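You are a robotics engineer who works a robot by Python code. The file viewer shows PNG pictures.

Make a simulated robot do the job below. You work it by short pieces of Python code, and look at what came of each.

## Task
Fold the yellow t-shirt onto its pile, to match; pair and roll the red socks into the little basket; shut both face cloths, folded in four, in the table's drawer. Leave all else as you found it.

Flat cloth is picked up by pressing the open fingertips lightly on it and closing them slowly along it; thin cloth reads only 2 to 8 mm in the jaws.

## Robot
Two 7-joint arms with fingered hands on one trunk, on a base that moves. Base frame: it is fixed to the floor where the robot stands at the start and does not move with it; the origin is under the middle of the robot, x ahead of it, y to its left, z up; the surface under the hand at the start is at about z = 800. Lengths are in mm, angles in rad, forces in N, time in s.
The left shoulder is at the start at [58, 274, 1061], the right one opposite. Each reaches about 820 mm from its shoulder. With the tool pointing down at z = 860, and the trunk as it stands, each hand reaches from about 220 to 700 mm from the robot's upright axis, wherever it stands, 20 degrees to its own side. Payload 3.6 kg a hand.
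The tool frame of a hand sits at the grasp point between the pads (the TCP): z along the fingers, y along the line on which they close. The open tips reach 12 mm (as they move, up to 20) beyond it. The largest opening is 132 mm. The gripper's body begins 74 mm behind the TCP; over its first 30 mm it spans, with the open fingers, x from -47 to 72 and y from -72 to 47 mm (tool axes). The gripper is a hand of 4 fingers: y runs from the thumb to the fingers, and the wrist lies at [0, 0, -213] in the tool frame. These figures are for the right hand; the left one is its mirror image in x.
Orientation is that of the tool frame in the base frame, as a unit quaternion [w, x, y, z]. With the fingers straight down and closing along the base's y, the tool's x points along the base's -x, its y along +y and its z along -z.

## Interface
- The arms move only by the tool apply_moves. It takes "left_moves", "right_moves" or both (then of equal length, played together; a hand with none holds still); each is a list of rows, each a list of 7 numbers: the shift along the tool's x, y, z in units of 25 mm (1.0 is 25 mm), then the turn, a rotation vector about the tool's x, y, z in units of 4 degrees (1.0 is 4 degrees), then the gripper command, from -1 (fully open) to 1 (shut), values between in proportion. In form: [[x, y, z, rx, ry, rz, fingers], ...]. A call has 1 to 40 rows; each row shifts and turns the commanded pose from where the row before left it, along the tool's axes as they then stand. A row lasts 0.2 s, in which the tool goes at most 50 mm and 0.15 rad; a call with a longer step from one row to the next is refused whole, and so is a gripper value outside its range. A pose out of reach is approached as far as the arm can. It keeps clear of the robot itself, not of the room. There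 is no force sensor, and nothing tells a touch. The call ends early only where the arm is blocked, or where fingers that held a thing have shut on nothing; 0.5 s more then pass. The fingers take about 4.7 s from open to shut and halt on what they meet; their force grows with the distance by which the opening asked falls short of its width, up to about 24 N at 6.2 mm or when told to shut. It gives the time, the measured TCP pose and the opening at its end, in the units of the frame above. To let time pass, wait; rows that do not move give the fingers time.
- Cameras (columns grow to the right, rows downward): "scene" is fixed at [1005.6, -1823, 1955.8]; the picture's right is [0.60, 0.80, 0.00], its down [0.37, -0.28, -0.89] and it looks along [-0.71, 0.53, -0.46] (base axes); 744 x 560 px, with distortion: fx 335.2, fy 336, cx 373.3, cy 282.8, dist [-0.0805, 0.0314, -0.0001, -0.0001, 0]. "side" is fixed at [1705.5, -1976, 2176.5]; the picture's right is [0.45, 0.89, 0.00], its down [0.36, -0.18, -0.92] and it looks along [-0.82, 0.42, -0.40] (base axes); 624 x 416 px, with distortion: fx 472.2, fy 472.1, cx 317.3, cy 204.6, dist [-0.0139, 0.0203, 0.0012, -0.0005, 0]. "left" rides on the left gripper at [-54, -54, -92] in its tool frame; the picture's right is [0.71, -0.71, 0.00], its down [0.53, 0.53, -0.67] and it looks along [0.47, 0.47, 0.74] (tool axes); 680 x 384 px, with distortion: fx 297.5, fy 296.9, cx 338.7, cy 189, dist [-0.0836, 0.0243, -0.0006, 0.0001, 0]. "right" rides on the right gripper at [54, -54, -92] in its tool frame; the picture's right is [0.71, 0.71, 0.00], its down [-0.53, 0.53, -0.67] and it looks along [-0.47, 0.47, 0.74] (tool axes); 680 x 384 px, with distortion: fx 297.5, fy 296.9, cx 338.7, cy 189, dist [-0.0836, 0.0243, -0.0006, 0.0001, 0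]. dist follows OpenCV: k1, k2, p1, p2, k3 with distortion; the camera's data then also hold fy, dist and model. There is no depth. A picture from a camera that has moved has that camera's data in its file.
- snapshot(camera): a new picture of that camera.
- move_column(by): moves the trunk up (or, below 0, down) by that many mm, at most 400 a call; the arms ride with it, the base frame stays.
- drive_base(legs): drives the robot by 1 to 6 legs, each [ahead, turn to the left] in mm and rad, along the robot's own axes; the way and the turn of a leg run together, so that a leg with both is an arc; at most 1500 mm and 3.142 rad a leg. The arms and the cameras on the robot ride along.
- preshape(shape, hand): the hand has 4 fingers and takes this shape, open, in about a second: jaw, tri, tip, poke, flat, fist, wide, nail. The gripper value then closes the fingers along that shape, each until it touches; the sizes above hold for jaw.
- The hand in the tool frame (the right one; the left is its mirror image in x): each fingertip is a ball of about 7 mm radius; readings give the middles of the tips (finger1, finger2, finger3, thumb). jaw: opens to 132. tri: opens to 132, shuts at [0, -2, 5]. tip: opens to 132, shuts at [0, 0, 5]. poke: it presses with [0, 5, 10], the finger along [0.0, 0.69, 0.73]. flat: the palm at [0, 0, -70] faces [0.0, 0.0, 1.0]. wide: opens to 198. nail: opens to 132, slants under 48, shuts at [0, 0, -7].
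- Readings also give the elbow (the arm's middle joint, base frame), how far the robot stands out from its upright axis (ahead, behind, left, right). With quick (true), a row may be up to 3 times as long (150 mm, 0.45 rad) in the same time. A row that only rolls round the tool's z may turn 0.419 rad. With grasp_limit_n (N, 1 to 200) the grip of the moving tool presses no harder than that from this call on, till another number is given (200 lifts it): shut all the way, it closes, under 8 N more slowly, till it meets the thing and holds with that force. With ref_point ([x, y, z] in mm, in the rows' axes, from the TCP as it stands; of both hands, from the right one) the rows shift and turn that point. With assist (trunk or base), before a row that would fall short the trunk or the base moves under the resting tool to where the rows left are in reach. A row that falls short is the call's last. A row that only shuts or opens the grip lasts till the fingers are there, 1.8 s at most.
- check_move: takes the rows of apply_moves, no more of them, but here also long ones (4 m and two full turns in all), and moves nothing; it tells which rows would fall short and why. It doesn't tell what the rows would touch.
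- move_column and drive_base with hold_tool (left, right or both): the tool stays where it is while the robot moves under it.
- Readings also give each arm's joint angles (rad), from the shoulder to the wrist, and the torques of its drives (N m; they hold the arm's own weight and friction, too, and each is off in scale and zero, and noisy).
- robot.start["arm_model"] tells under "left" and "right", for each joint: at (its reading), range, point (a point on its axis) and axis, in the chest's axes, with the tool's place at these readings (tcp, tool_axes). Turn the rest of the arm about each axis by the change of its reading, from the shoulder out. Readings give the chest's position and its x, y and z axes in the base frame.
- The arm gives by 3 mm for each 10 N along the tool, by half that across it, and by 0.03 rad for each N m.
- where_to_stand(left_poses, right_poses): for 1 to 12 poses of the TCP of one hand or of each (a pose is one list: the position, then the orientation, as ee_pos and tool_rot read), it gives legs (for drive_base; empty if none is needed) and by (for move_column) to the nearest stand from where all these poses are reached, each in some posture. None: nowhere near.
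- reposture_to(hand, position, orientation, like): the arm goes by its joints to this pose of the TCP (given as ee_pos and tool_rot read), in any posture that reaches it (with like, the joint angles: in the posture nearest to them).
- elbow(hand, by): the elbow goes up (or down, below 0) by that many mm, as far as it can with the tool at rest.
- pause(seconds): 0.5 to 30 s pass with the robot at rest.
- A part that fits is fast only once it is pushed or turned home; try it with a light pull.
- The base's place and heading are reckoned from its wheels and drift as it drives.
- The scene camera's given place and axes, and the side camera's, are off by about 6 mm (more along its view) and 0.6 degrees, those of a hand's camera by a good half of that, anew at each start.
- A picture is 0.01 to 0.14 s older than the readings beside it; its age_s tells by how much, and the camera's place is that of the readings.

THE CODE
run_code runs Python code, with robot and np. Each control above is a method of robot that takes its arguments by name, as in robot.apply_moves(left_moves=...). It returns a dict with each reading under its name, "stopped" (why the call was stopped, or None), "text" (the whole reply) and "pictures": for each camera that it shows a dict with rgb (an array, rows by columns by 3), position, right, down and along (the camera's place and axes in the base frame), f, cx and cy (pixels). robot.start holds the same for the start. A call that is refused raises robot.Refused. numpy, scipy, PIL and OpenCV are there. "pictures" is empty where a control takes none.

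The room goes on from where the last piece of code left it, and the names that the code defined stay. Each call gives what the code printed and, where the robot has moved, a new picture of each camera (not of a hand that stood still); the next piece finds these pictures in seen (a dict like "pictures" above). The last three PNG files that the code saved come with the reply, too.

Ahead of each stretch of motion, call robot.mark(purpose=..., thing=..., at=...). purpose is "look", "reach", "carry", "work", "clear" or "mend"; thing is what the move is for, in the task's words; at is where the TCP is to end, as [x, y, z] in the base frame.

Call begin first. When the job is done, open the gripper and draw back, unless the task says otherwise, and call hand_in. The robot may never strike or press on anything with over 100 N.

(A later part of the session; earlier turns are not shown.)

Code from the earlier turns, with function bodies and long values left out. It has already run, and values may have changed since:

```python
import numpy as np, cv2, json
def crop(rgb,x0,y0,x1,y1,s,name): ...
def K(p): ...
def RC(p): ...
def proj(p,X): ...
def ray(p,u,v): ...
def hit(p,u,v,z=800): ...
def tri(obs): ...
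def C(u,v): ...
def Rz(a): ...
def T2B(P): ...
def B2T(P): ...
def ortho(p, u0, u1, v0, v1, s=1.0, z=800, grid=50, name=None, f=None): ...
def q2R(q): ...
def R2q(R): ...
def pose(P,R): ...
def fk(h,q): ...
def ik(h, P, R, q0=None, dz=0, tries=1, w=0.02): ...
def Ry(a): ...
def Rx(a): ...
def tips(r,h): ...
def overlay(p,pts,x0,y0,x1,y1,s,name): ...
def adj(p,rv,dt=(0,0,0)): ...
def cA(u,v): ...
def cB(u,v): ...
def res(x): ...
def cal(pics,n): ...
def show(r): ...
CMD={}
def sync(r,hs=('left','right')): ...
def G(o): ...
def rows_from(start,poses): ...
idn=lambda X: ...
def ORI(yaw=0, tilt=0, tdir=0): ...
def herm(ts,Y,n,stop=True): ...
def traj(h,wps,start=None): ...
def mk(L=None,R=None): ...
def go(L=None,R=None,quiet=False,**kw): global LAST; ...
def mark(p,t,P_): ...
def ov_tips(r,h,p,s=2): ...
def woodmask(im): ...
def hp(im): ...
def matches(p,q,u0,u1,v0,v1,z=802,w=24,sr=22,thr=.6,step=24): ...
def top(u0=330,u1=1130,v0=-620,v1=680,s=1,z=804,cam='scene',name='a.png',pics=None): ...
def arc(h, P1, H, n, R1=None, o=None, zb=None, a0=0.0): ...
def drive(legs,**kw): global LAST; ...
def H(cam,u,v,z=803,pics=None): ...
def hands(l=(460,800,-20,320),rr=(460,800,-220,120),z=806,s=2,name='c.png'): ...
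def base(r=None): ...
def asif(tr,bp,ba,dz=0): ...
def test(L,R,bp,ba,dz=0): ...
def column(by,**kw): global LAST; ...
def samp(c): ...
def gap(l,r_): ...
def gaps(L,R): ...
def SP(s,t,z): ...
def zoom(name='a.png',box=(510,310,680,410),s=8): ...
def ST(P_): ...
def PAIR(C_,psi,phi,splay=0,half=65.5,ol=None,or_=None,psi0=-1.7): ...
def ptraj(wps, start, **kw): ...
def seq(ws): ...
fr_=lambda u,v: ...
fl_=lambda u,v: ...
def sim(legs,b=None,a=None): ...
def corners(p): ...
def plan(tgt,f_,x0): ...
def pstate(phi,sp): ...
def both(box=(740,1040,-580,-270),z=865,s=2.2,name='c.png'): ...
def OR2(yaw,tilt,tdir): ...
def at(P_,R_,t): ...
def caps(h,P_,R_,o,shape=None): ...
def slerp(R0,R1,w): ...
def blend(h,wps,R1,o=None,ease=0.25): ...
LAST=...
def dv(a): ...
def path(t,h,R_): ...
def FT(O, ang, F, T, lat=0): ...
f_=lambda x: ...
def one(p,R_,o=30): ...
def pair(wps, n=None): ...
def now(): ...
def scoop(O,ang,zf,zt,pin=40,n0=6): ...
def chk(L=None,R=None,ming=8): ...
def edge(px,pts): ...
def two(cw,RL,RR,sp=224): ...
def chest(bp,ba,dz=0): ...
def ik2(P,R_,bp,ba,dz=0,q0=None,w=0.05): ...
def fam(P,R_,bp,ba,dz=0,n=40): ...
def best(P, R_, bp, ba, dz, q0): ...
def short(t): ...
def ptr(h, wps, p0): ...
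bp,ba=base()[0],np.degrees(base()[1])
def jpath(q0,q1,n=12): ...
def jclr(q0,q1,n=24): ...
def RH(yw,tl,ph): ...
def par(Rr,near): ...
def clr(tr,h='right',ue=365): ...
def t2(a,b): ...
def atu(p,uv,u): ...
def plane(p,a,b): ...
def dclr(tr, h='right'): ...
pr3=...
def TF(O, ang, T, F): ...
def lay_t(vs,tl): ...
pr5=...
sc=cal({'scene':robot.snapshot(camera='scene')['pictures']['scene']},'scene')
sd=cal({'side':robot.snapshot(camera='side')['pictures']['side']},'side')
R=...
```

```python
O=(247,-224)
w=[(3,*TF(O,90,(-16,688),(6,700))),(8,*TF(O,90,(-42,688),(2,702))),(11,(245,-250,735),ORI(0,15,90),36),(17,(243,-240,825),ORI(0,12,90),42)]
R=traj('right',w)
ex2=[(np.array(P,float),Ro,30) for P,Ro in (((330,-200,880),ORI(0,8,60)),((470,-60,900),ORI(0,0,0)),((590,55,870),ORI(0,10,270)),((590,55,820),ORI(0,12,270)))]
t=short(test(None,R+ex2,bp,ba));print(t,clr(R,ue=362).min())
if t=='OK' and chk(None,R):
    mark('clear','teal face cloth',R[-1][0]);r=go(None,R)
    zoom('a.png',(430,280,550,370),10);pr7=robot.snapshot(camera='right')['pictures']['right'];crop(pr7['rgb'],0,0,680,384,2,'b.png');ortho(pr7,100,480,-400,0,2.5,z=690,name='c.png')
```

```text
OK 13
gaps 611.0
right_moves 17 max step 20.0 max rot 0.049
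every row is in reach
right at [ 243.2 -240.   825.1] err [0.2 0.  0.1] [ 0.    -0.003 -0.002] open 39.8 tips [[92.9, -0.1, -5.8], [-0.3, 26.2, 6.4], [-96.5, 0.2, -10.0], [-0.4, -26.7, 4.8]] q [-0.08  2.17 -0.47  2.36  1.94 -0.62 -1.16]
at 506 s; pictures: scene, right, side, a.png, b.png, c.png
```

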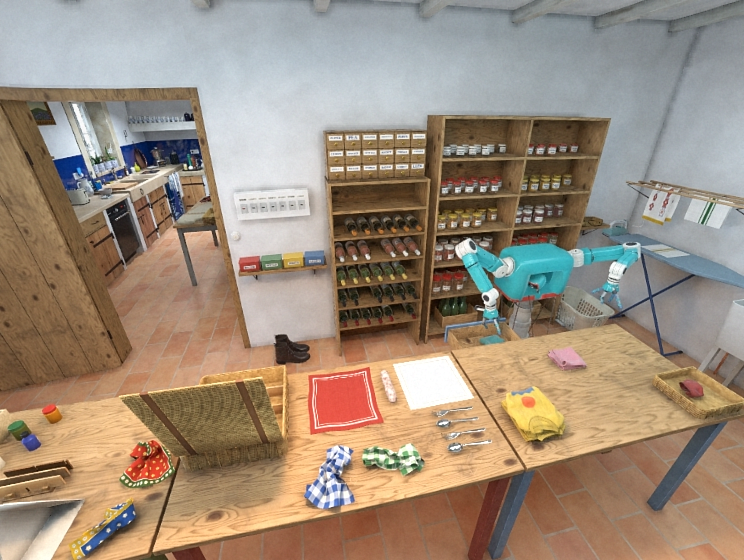

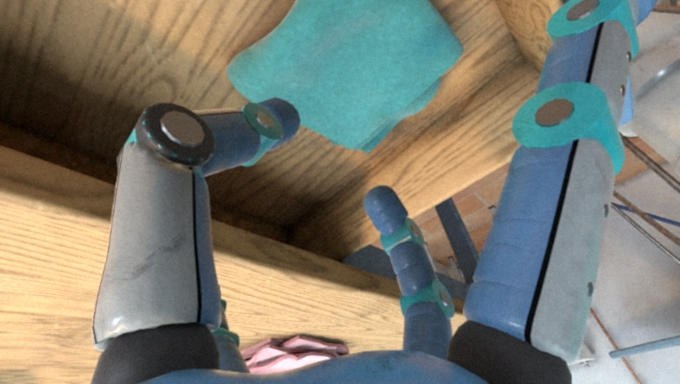

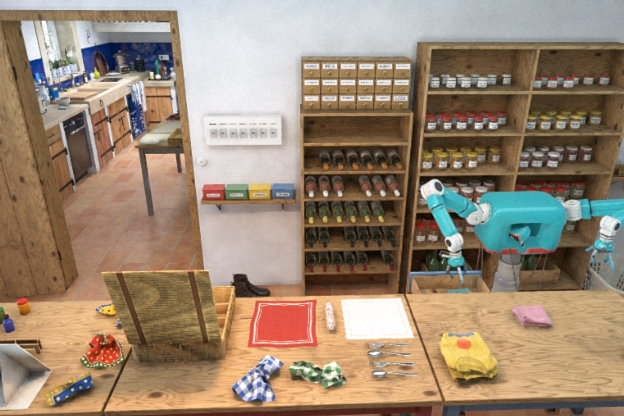

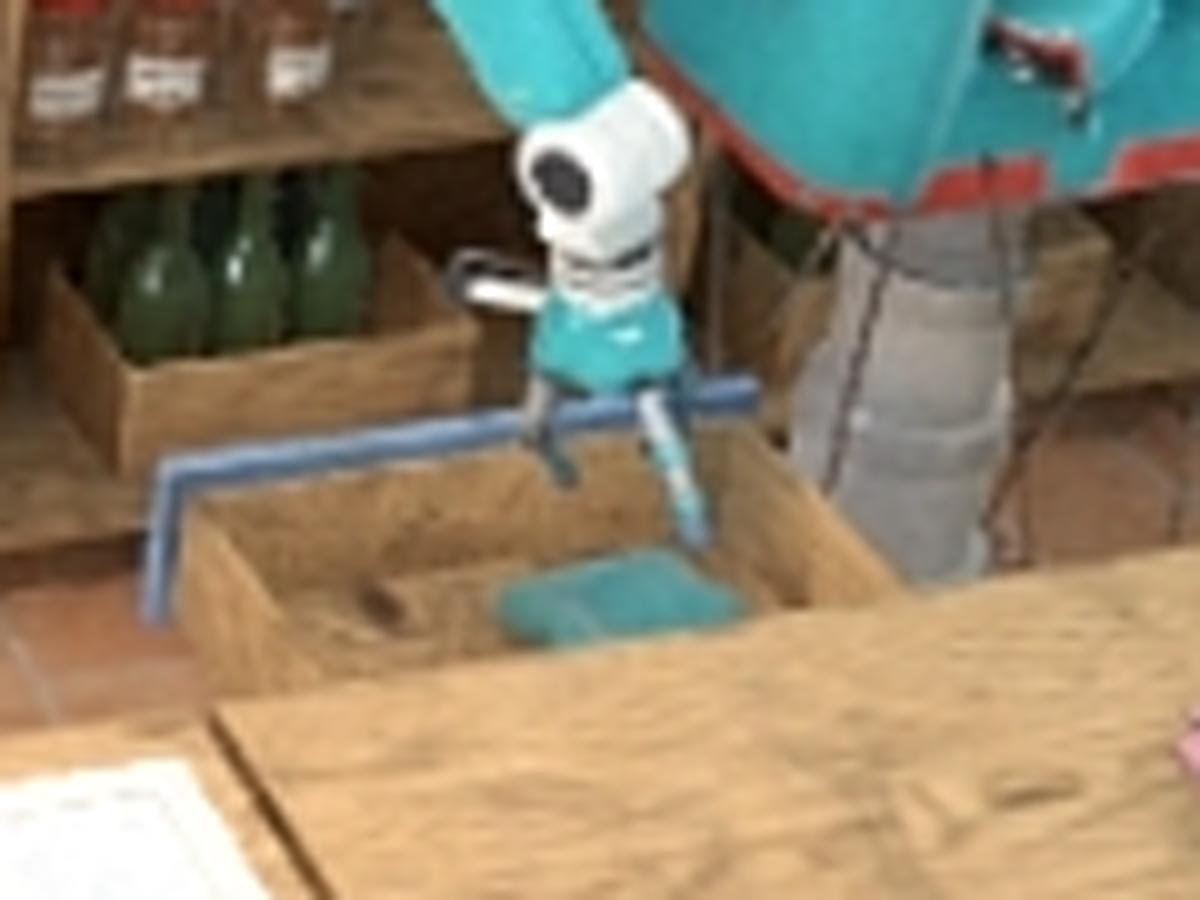

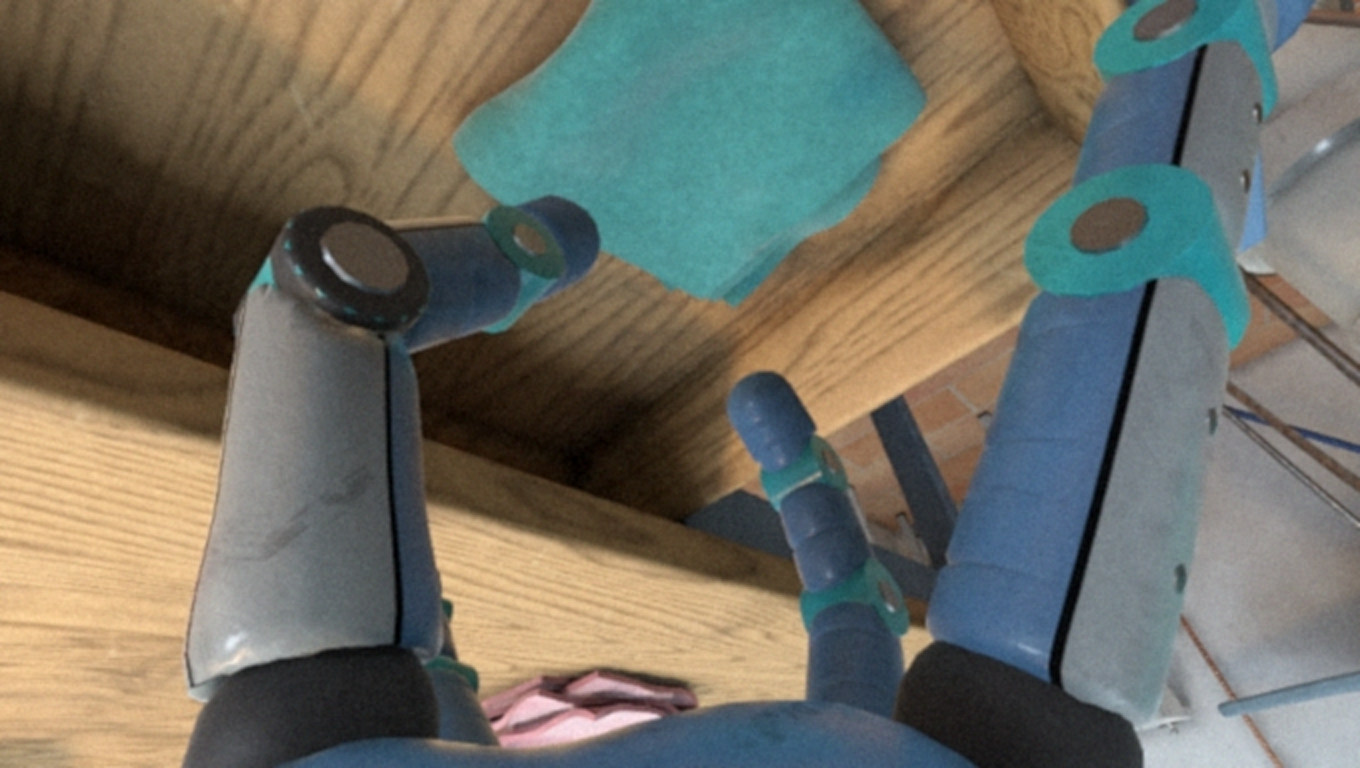

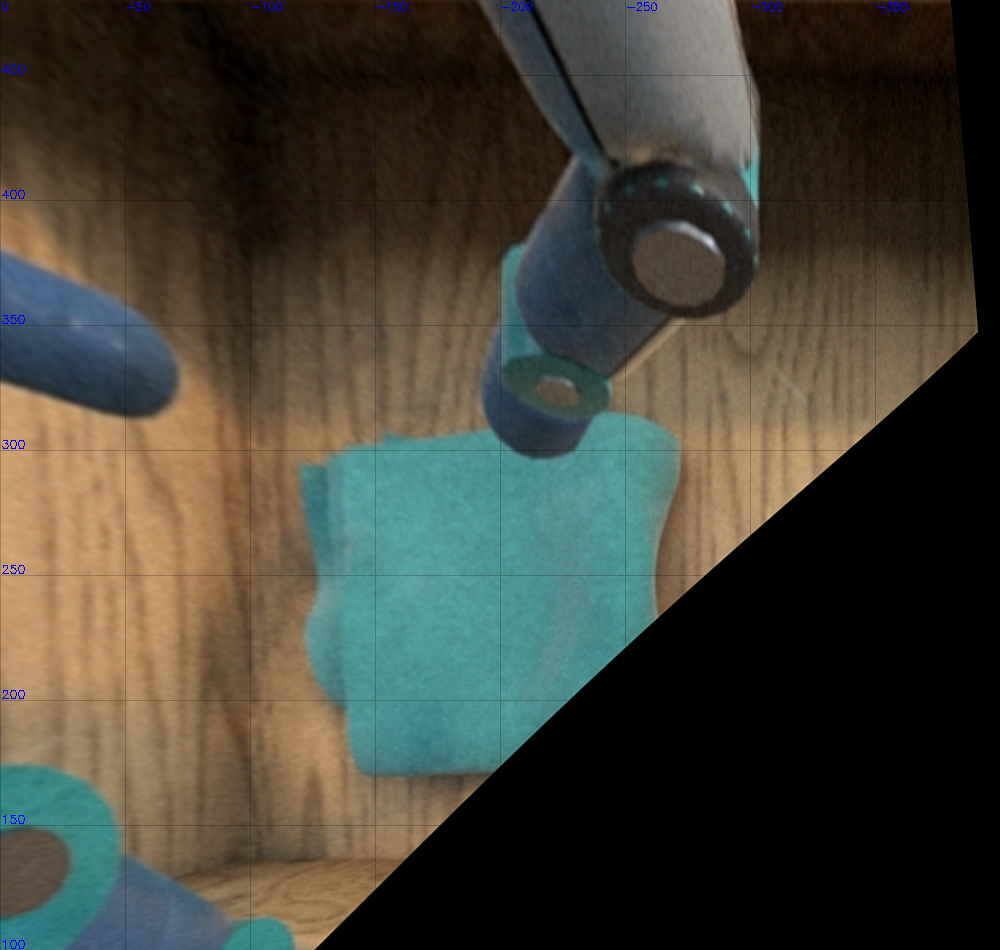

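```python
R=ptr('right',[(5,(320,-205,880),(0,10,80),44),(11,(465,-65,905),(-3,2,0),46),(18,(585,66,878),(-6,10,264),47)],(0,12,90))
ex2=[(np.array(P,float),Ro,30) for P,Ro in (((587,70,815),ORI(-6,11,264)),((585,45,820),ORI(-6,16,264)),((550,15,945),ORI(-4,18,266)),((400,-200,960),ORI(0,20,270)),((280,-350,940),ORI(0,25,270)),((250,-385,820),ORI(0,28,270)),((248,-340,775),ORI(0,30,270)),((247,-315,700),ORI(0,28,270)),((247,-300,830),ORI(0,10,270)))]
t=short(test(None,R+ex2,bp,ba));print(t,clr(R,ue=362).min())
if chk(None,R) and t=='OK':
    mark('reach','pink face cloth',R[-1][0]);r=go(None,R)
    pr8=robot.snapshot(camera='right')['pictures']['right'];ortho(pr8,470,730,-110,150,4,z=812,name='a.png');crop(pr8['rgb'],0,0,680,384,2,'b.png')
```

```text
row 10, 11, 12, 13, 14, 15, 16, 17, 18, 19, 20, 21, 22, 26 (row 10: joint 1, 2 at its end; short by 22.0 mm and 0.017 ra 31
gaps 300.0
right_moves 18 max step 38.4 max rot 0.032
right hand would fall short: row 10, 11, 12, 13, 14, 15, 16, 17, 18 (row 10: joint 1, 2 at its end (1 is at the shoulder); short by 22.0 mm and 0.017 rad; another posture of the arm reaches the last pose; with assist the robot looks for a place from which the rows are in reach)
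at 506 s; pictures: scene, side
```

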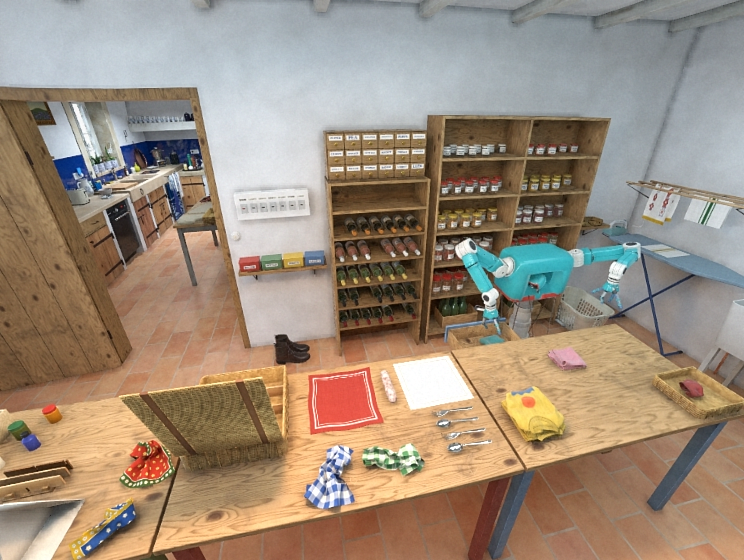

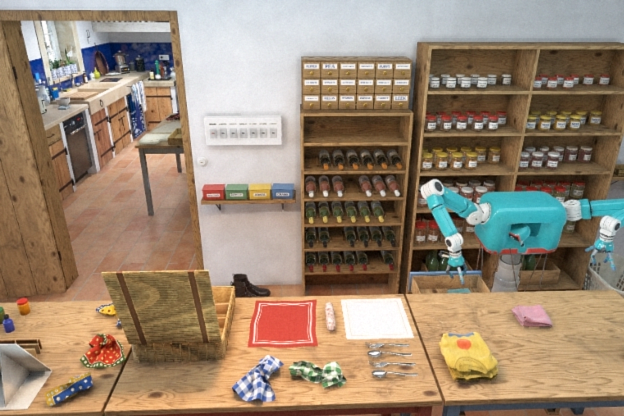

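```python
C_=[]
for (v1,z1,t1),(u2,v2,z2,t2_) in [((-235,862,25),(470,-150,872,22)),((-250,860,25),(480,-200,868,20)),((-220,862,32),(460,-110,872,30)),((-260,858,15),(490,-220,865,12)),((-200,862,35),(450,-60,880,30))]:
    w=[(5,(320,v1,z1),(0,t1,85),44),(11,(u2,v2,z2),(-2,t2_,80),46),(21,(585,66,878),(-6,10,264),47)]
    R=ptr('right',w,(0,12,90));t=short(test(None,R+ex2,bp,ba));C_.append(R);print(t,clr(R,ue=362).min())
```

```text
OK 30
OK 30
OK 30
OK 30
OK 30
at 506 s; pictures: scene, side
```

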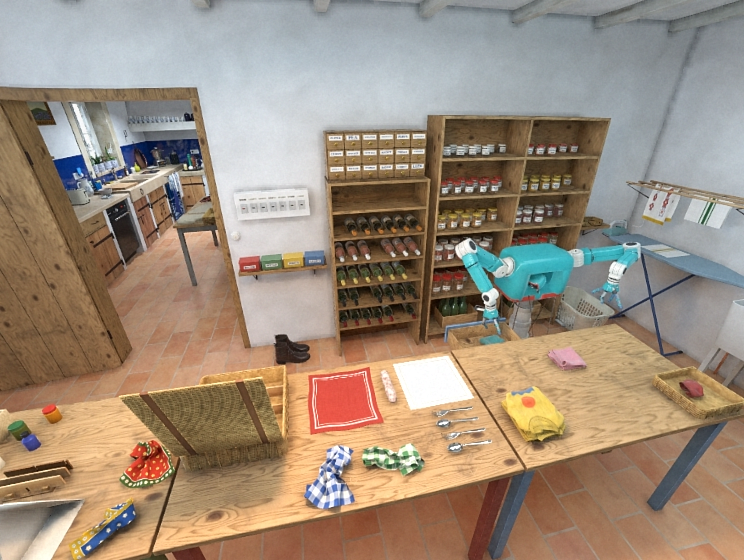

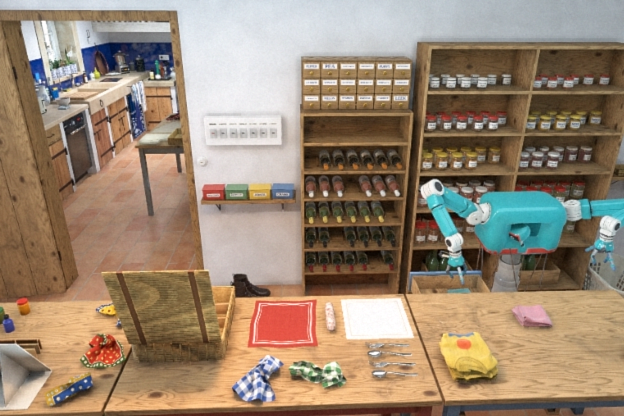

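```python
w=[(5,(320,-235,862),(0,25,85),44),(11,(470,-150,882),(-2,22,80),46),(21,(585,66,880),(-6,10,264),47)]
R=ptr('right',w,(0,12,90));t=short(test(None,R+ex2,bp,ba));print(t)
if t=='OK' and chk(None,R):
    mark('reach','pink face cloth',R[-1][0]);r=go(None,R)
    pr8=robot.snapshot(camera='right')['pictures']['right'];ortho(pr8,470,730,-110,150,4,z=812,name='a.png');crop(pr8['rgb'],0,0,680,384,2,'b.png')
```

```text
OK
gaps 300.0
right_moves 21 max step 33.3 max rot 0.065
every row is in reach
right at [584.3  65.7 881.3] err [-0.7 -0.3  1.3] [ 0.003 -0.002  0.004] open 44.8 tips [[92.9, -0.1, -5.8], [-0.3, 29.7, 5.8], [-96.5, 0.2, -10.0], [0.3, -30.3, 5.2]] q [ 1.54  0.29 -1.08  0.75  1.25 -1.76 -0.74]
at 511 s; pictures: scene, right, side, a.png, b.png
```

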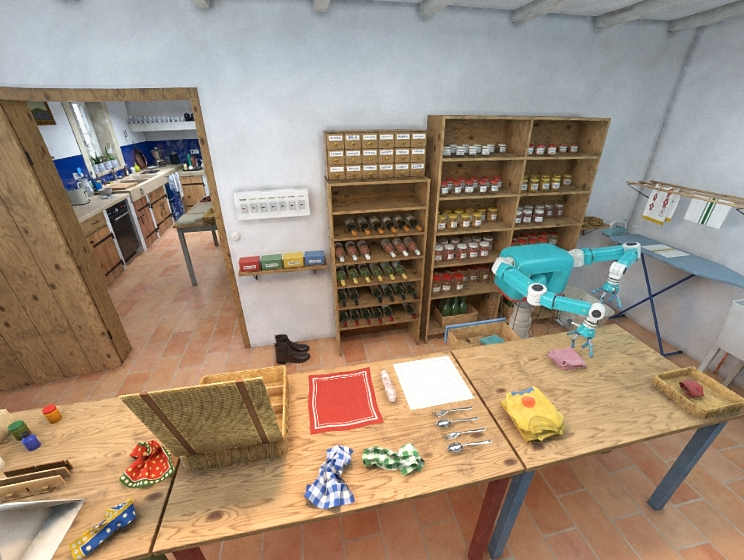

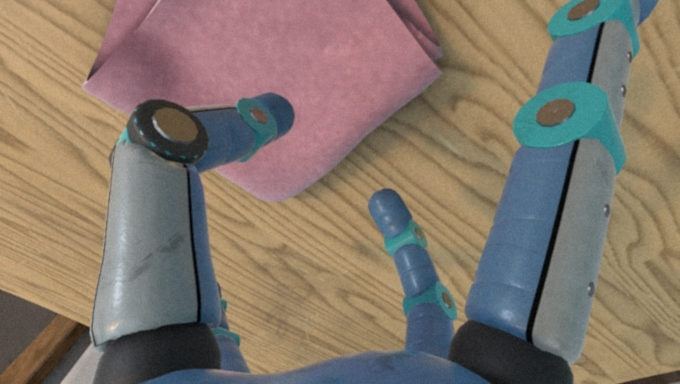

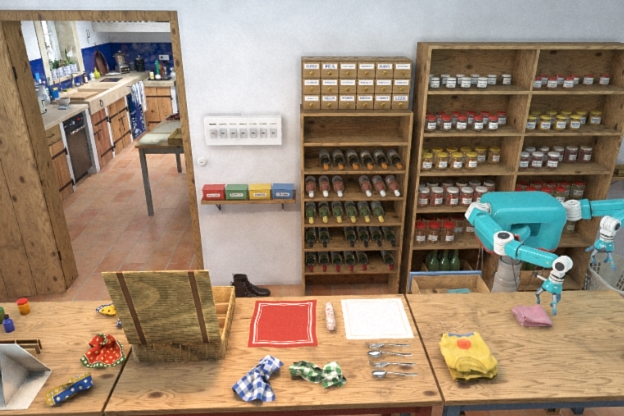

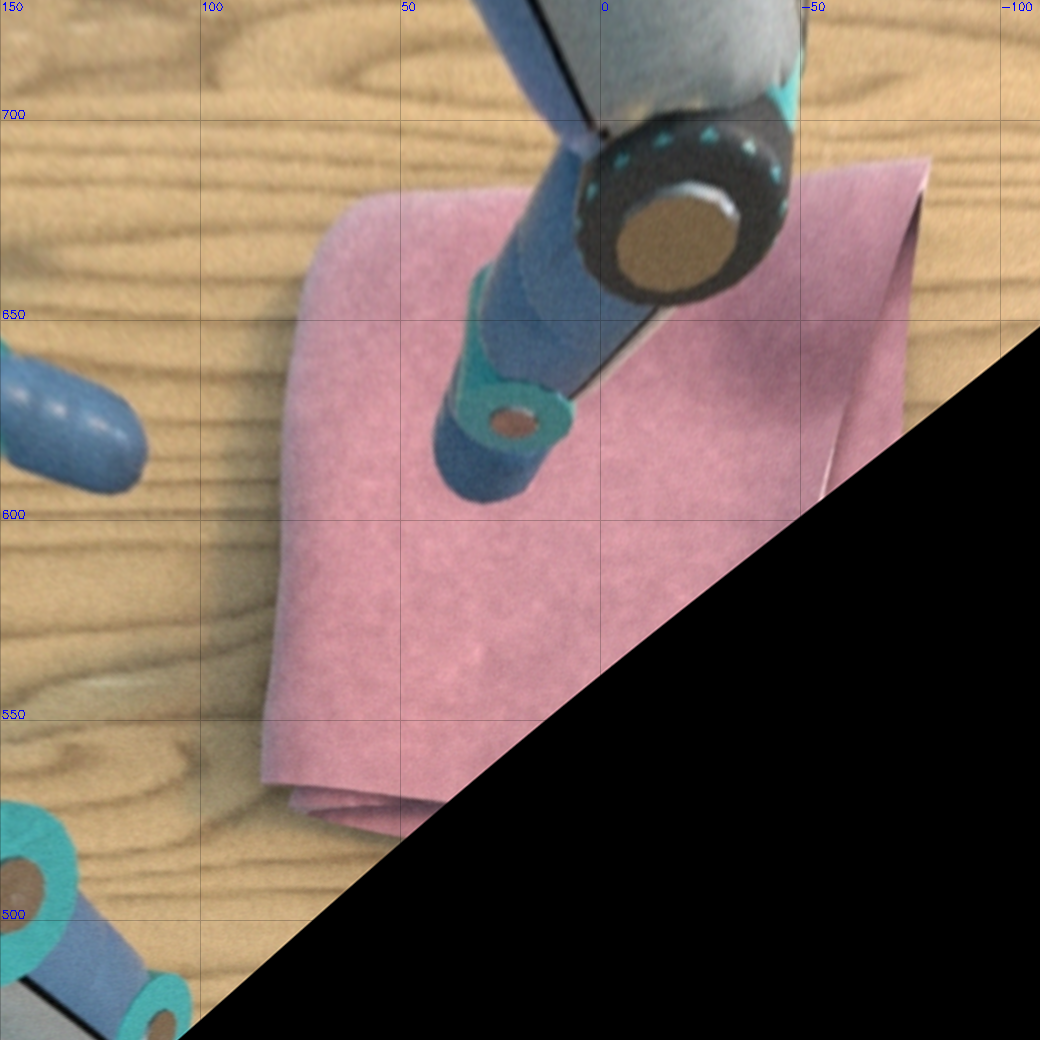

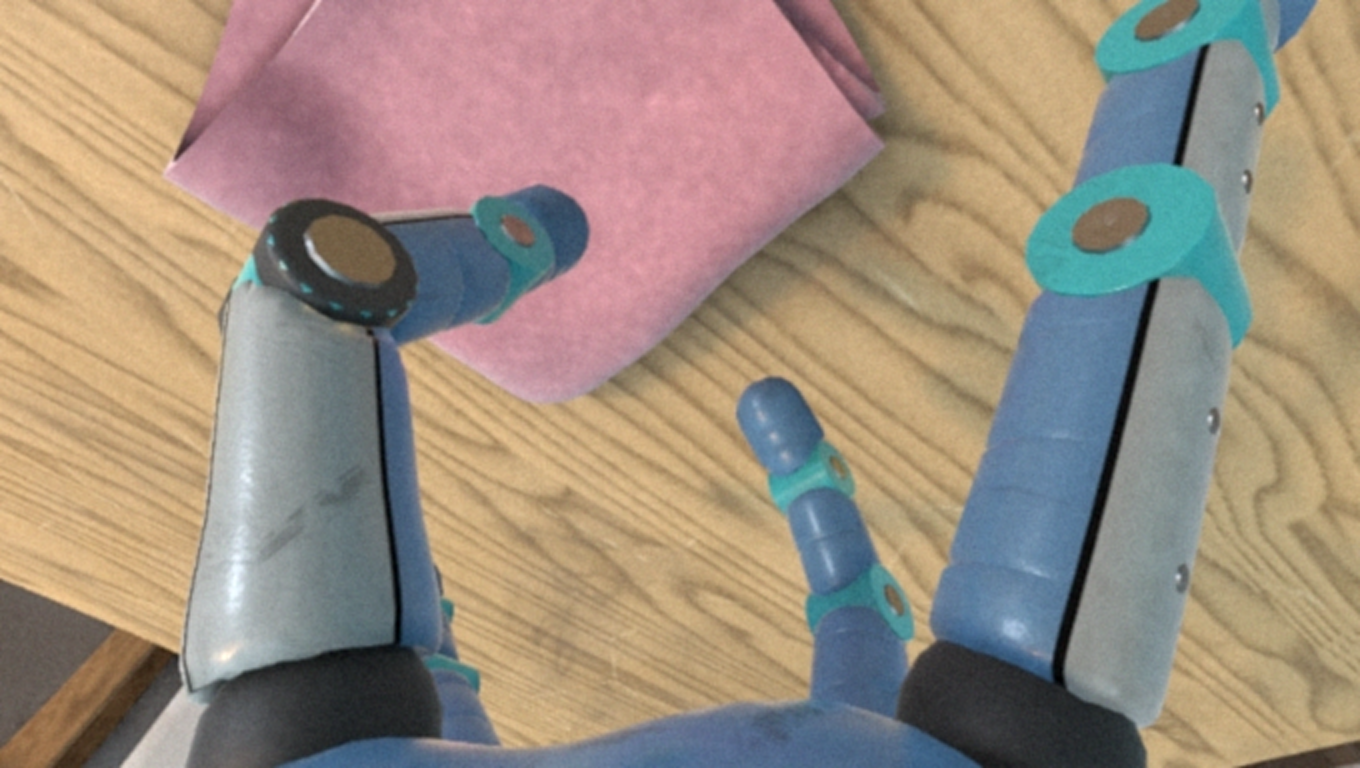

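```python
O=(594,78);A=266
w=[(3,*FT(O,A,(-15,828),(47,841))),(7,*FT(O,A,(-15,804),(47,815))),(8,None,None,None),(12,*FT(O,A,(9,804.5),(47,815))),(15,*FT(O,A,(23,811),(47,817))),(19,*FT(O,A,(33,814),(46,818))[:2],0),(21,None,None,0)]
R=traj('right',w)
if chk(None,R):
    mark('reach','pink face cloth',R[-1][0]);r=go(None,R,grasp_limit_n=20)
    zoom('a.png',(520,300,630,390),10);p=robot.snapshot(camera='right')['pictures']['right'];crop(p['rgb'],120,0,600,340,2.6,'b.png')
```

```text
gaps 298.0
right_moves 21 max step 18.1 max rot 0.032
every row is in reach
right at [590.7  41.1 823. ] err [-0.7  1.   2.2] [0.007 0.002 0.003] open 19.0 tips [[76.5, 0.8, 4.0], [-0.3, 9.4, 0.7], [-74.7, 0.6, 4.6], [0.0, -11.3, 3.1]] q [ 1.48  0.2  -1.15  0.58  1.15 -1.7  -0.86]
at 515 s; pictures: scene, right, side, a.png, b.png
```

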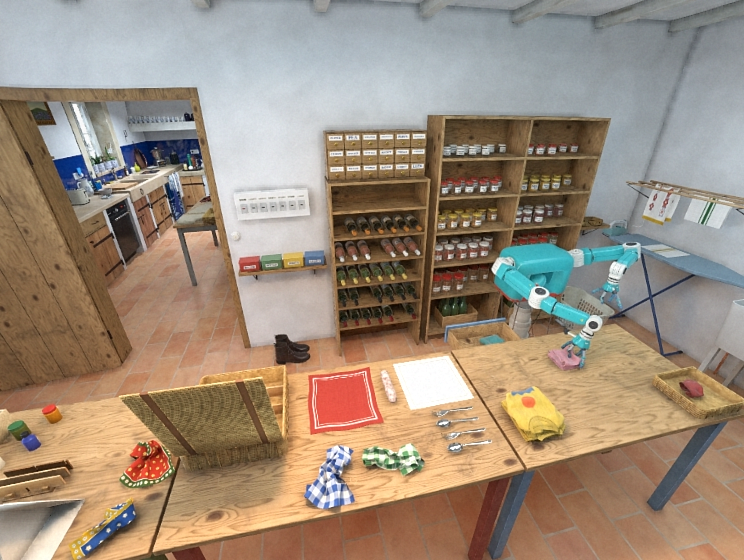

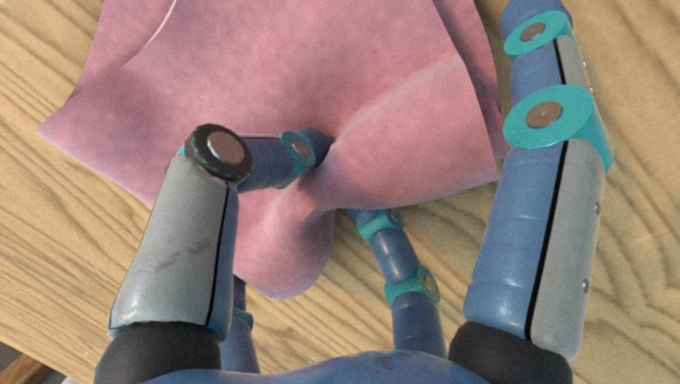

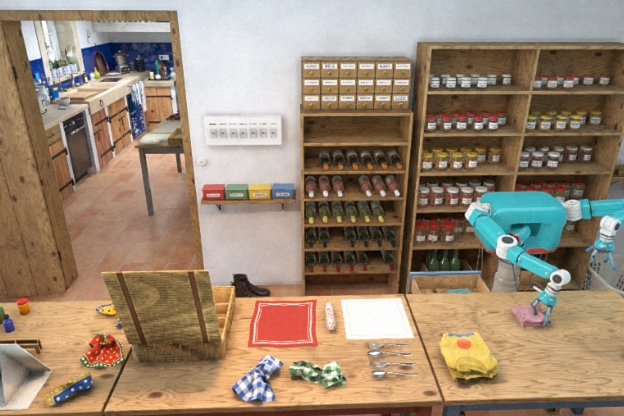

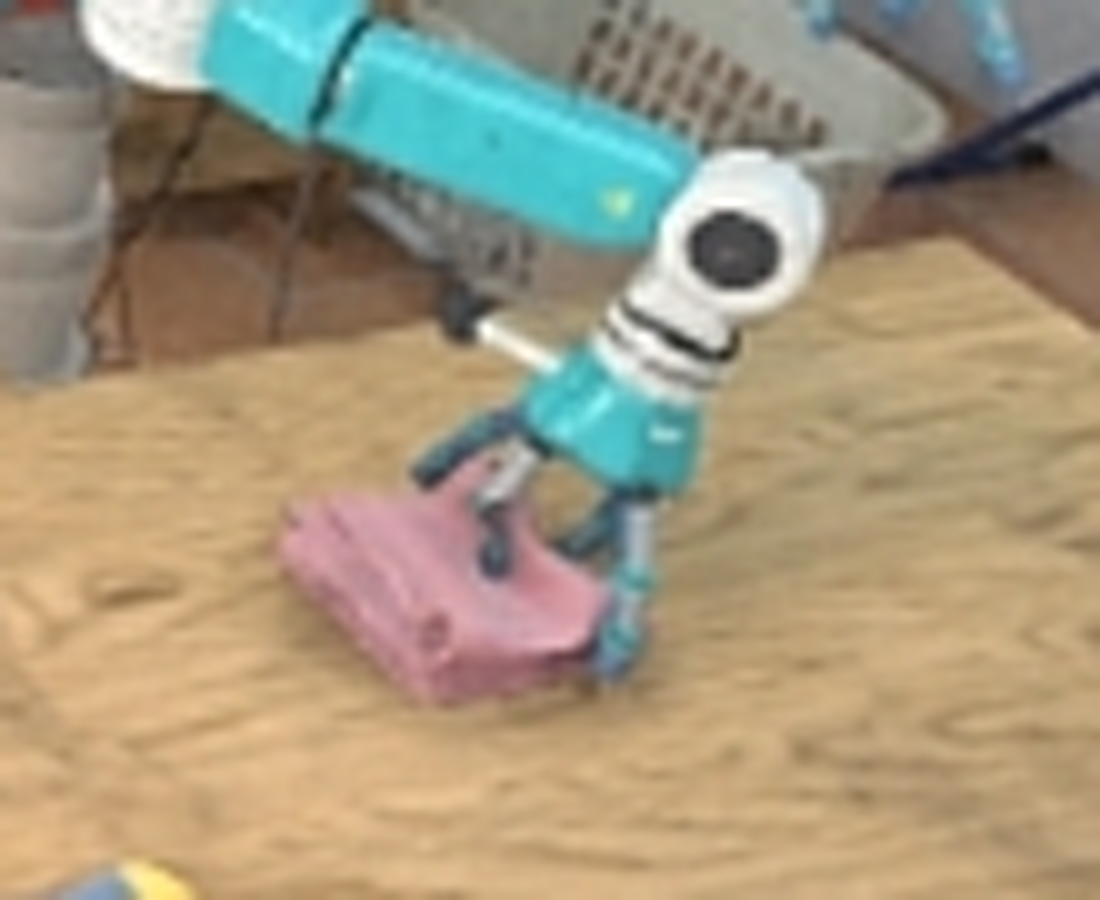

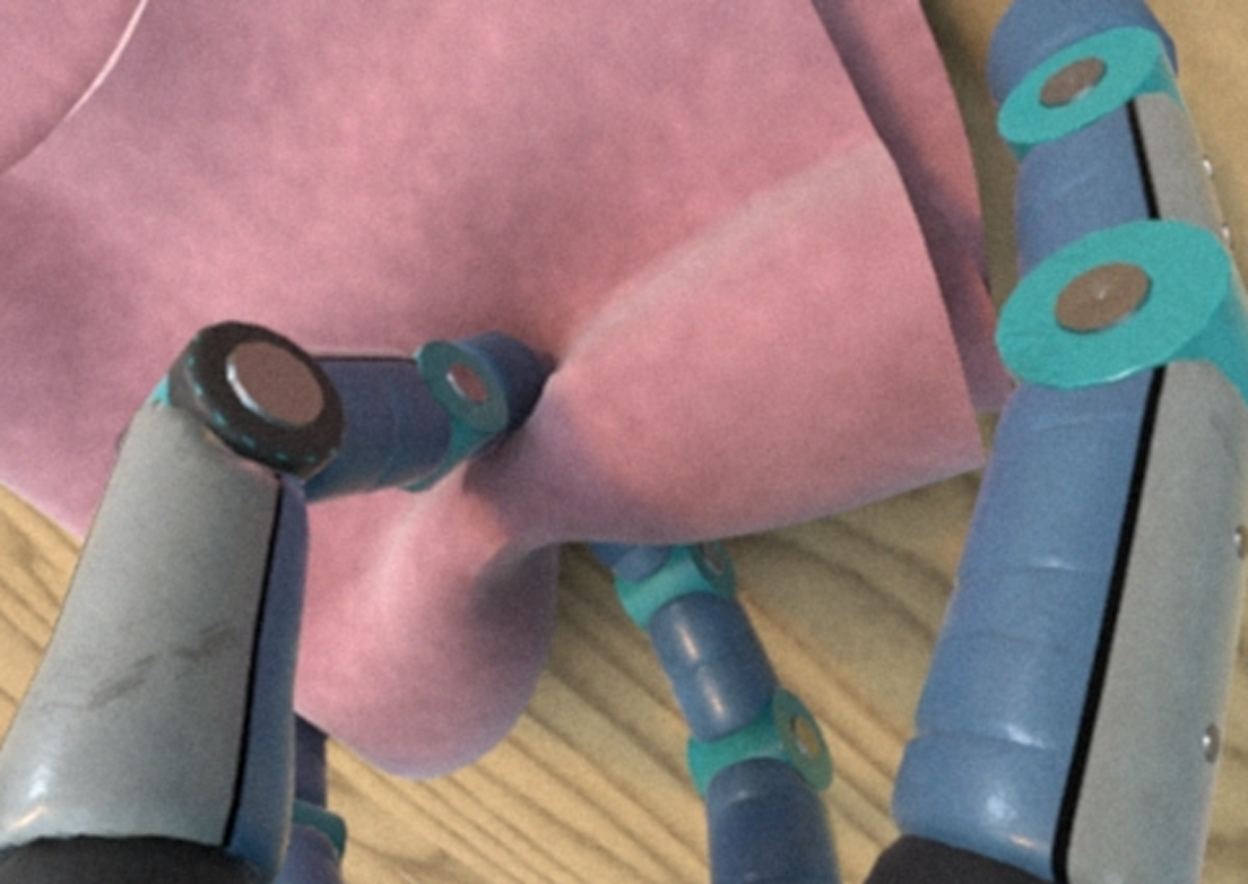

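```python
p0=par(CMD['right'][1],0);print(p0)
W=[(4,(586,30,862),(-4,17,266),0),(11,(545,-5,945),(-3,17,267),0)]
R=ptr('right',W,p0)
W2=[(18,(420,-200,960),(0,20,270),0),(25,(283,-345,940),(0,26,270),0),(31,(250,-382,822),(0,28,270),0),(33,(248,-360,785),(0,30,270),0),(35,(247,-325,742),(0,30,270),0),(37,(247,-316,700),(0,28,270),0)]
t=short(test(None,ptr('right',W+W2,p0),bp,ba));print(t)
if chk(None,R):
    mark('carry','pink face cloth',(247,-316,700));r=go(None,R)
    zoom('a.png',(510,290,620,390),9);p=robot.snapshot(camera='right')['pictures']['right'];crop(p['rgb'],0,0,680,384,2,'b.png');s=robot.snapshot(camera='side')['pictures']['side'];crop(s['rgb'],470,255,580,335,10,'c.png')
```

```text
(np.float64(-4.000000000000019), np.float64(17.102728969052368), np.float64(-94.00000000000001))
OK
gaps 303.0
right_moves 11 max step 18.9 max rot 0.003
every row is in reach
right at [544.2  -5.1 945.6] err [-0.8 -0.1  0.6] [-0.002 -0.001  0.002] open 18.8 tips [[76.5, 0.8, 4.0], [-0.3, 9.4, 0.7], [-74.7, 0.6, 4.6], [0.2, -11.8, 3.4]] q [ 1.66  0.62 -1.32  1.2   1.52 -1.84 -0.61]
at 519 s; pictures: scene, right, side, a.png, b.png, c.png
```

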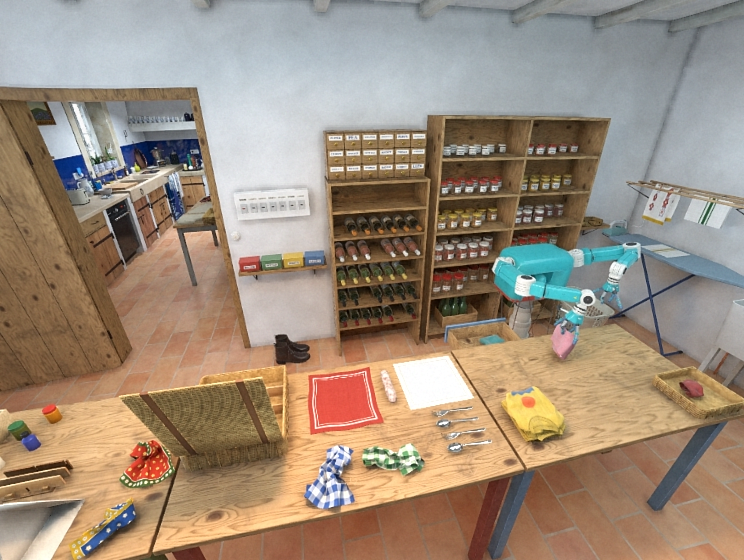

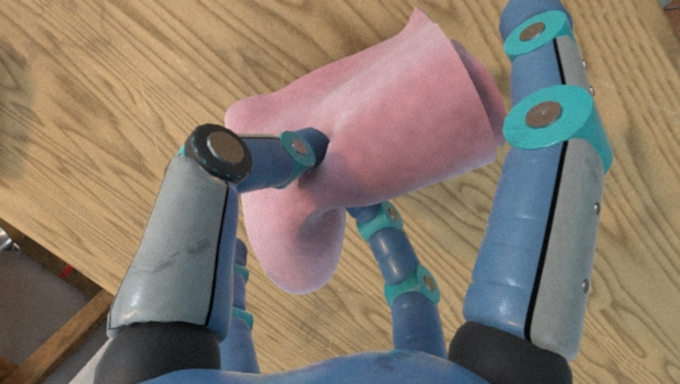

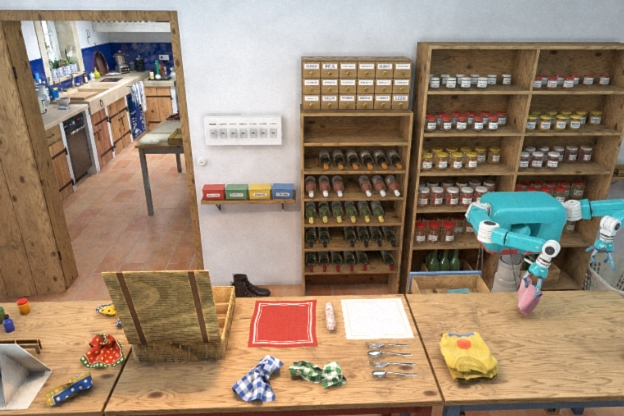

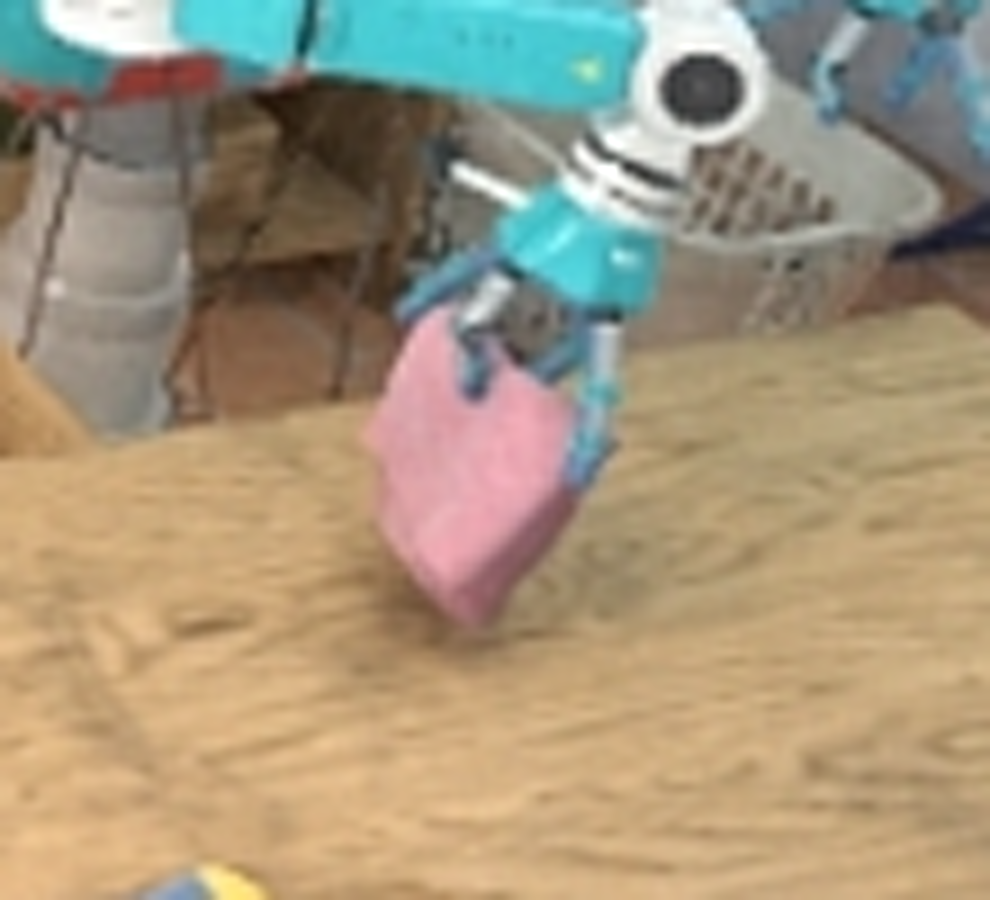

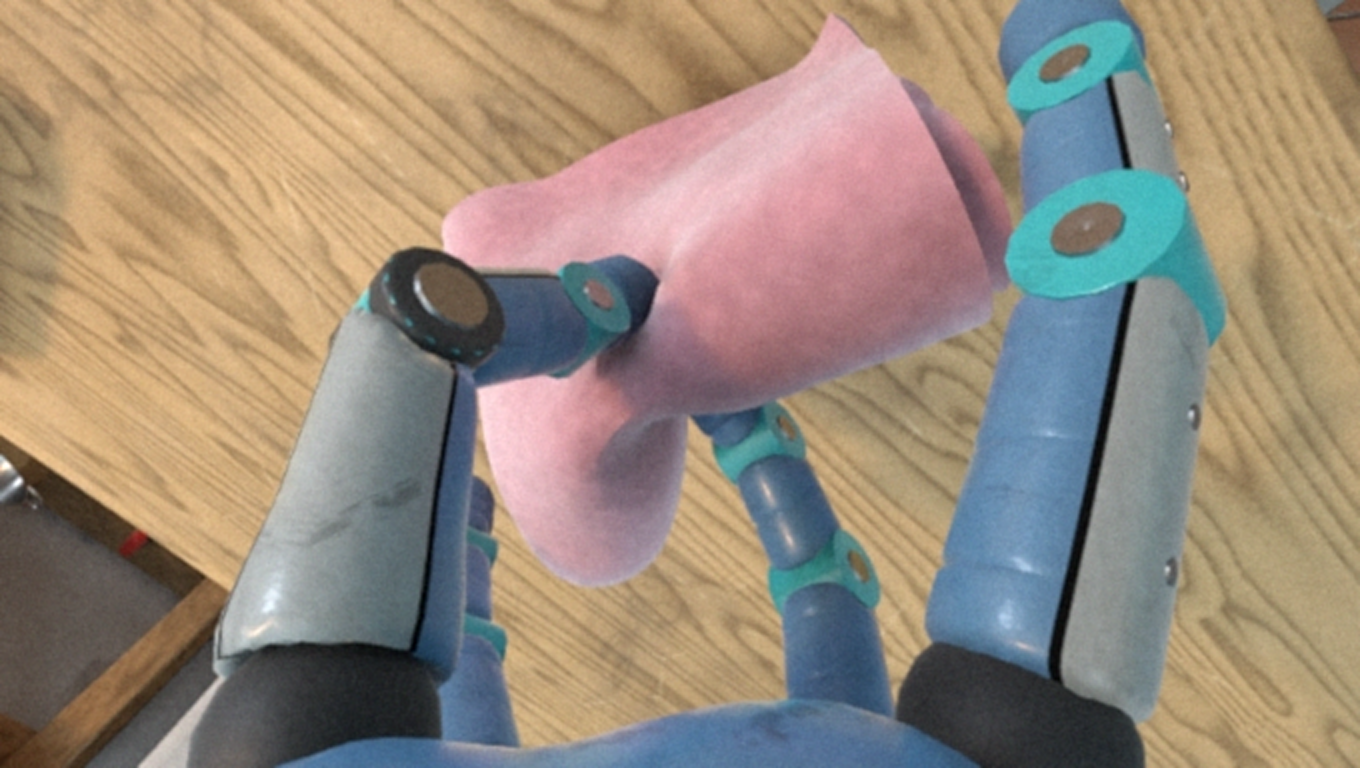

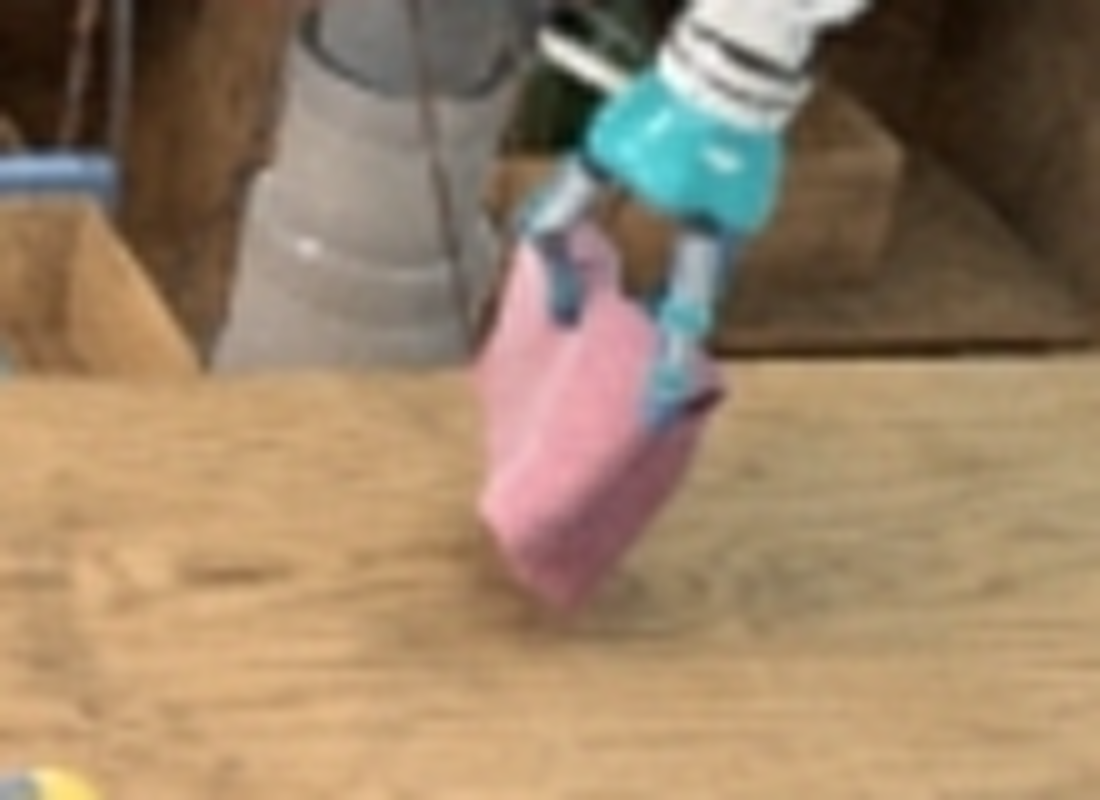

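```python
p0=(-3,17,267)
W=[(8,(420,-195,955),(-1,20,269),0),(15,(283,-330,936),(0,22,270),0),(22,(249,-352,815),(0,22,270),0)]
W2=[(26,(248,-338,775),(0,26,270),0),(30,(247,-322,738),(0,28,270),0),(34,(247,-316,700),(0,28,270),0),(36,(247,-300,698),(0,12,270),0),(39,(247,-300,830),(0,5,270),0)]
t=short(test(None,ptr('right',W+W2,p0),bp,ba));print(t)
R=ptr('right',W,p0);print([(int(p[0]),int(p[2])) for p,_,_ in R])
if t=='OK' and chk(None,R):
    r=go(None,R)
    zoom('a.png',(430,280,550,370),10);pr9=robot.snapshot(camera='right')['pictures']['right'];crop(pr9['rgb'],0,0,680,384,2,'b.png');ortho(pr9,100,480,-520,-120,2.5,z=680,name='c.png')
```

```text
OK
[(541, 945), (532, 946), (517, 948), (499, 950), (479, 951), (459, 953), (438, 954), (420, 955), (400, 954), (378, 953), (354, 950), (331, 948), (310, 944), (294, 940), (283, 936), (275, 925), (268, 907), (261, 883), (256, 859), (252, 837), (249, 821), (249, 815)]
gaps 337.0
right_moves 22 max step 37.7 max rot 0.009
every row is in reach
right at [ 249.  -352.4  815.6] err [-0.  -0.4  0.6] [ 0.002 -0.     0.001] open 18.8 tips [[76.5, 0.8, 4.0], [-0.4, 7.6, 0.9], [-74.7, 0.6, 4.6], [0.2, -11.8, 3.4]] q [ 1.16  1.95 -1.66  2.39  1.11 -1.24 -0.7 ]
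at 526 s; pictures: scene, right, side, a.png, b.png, c.png
```

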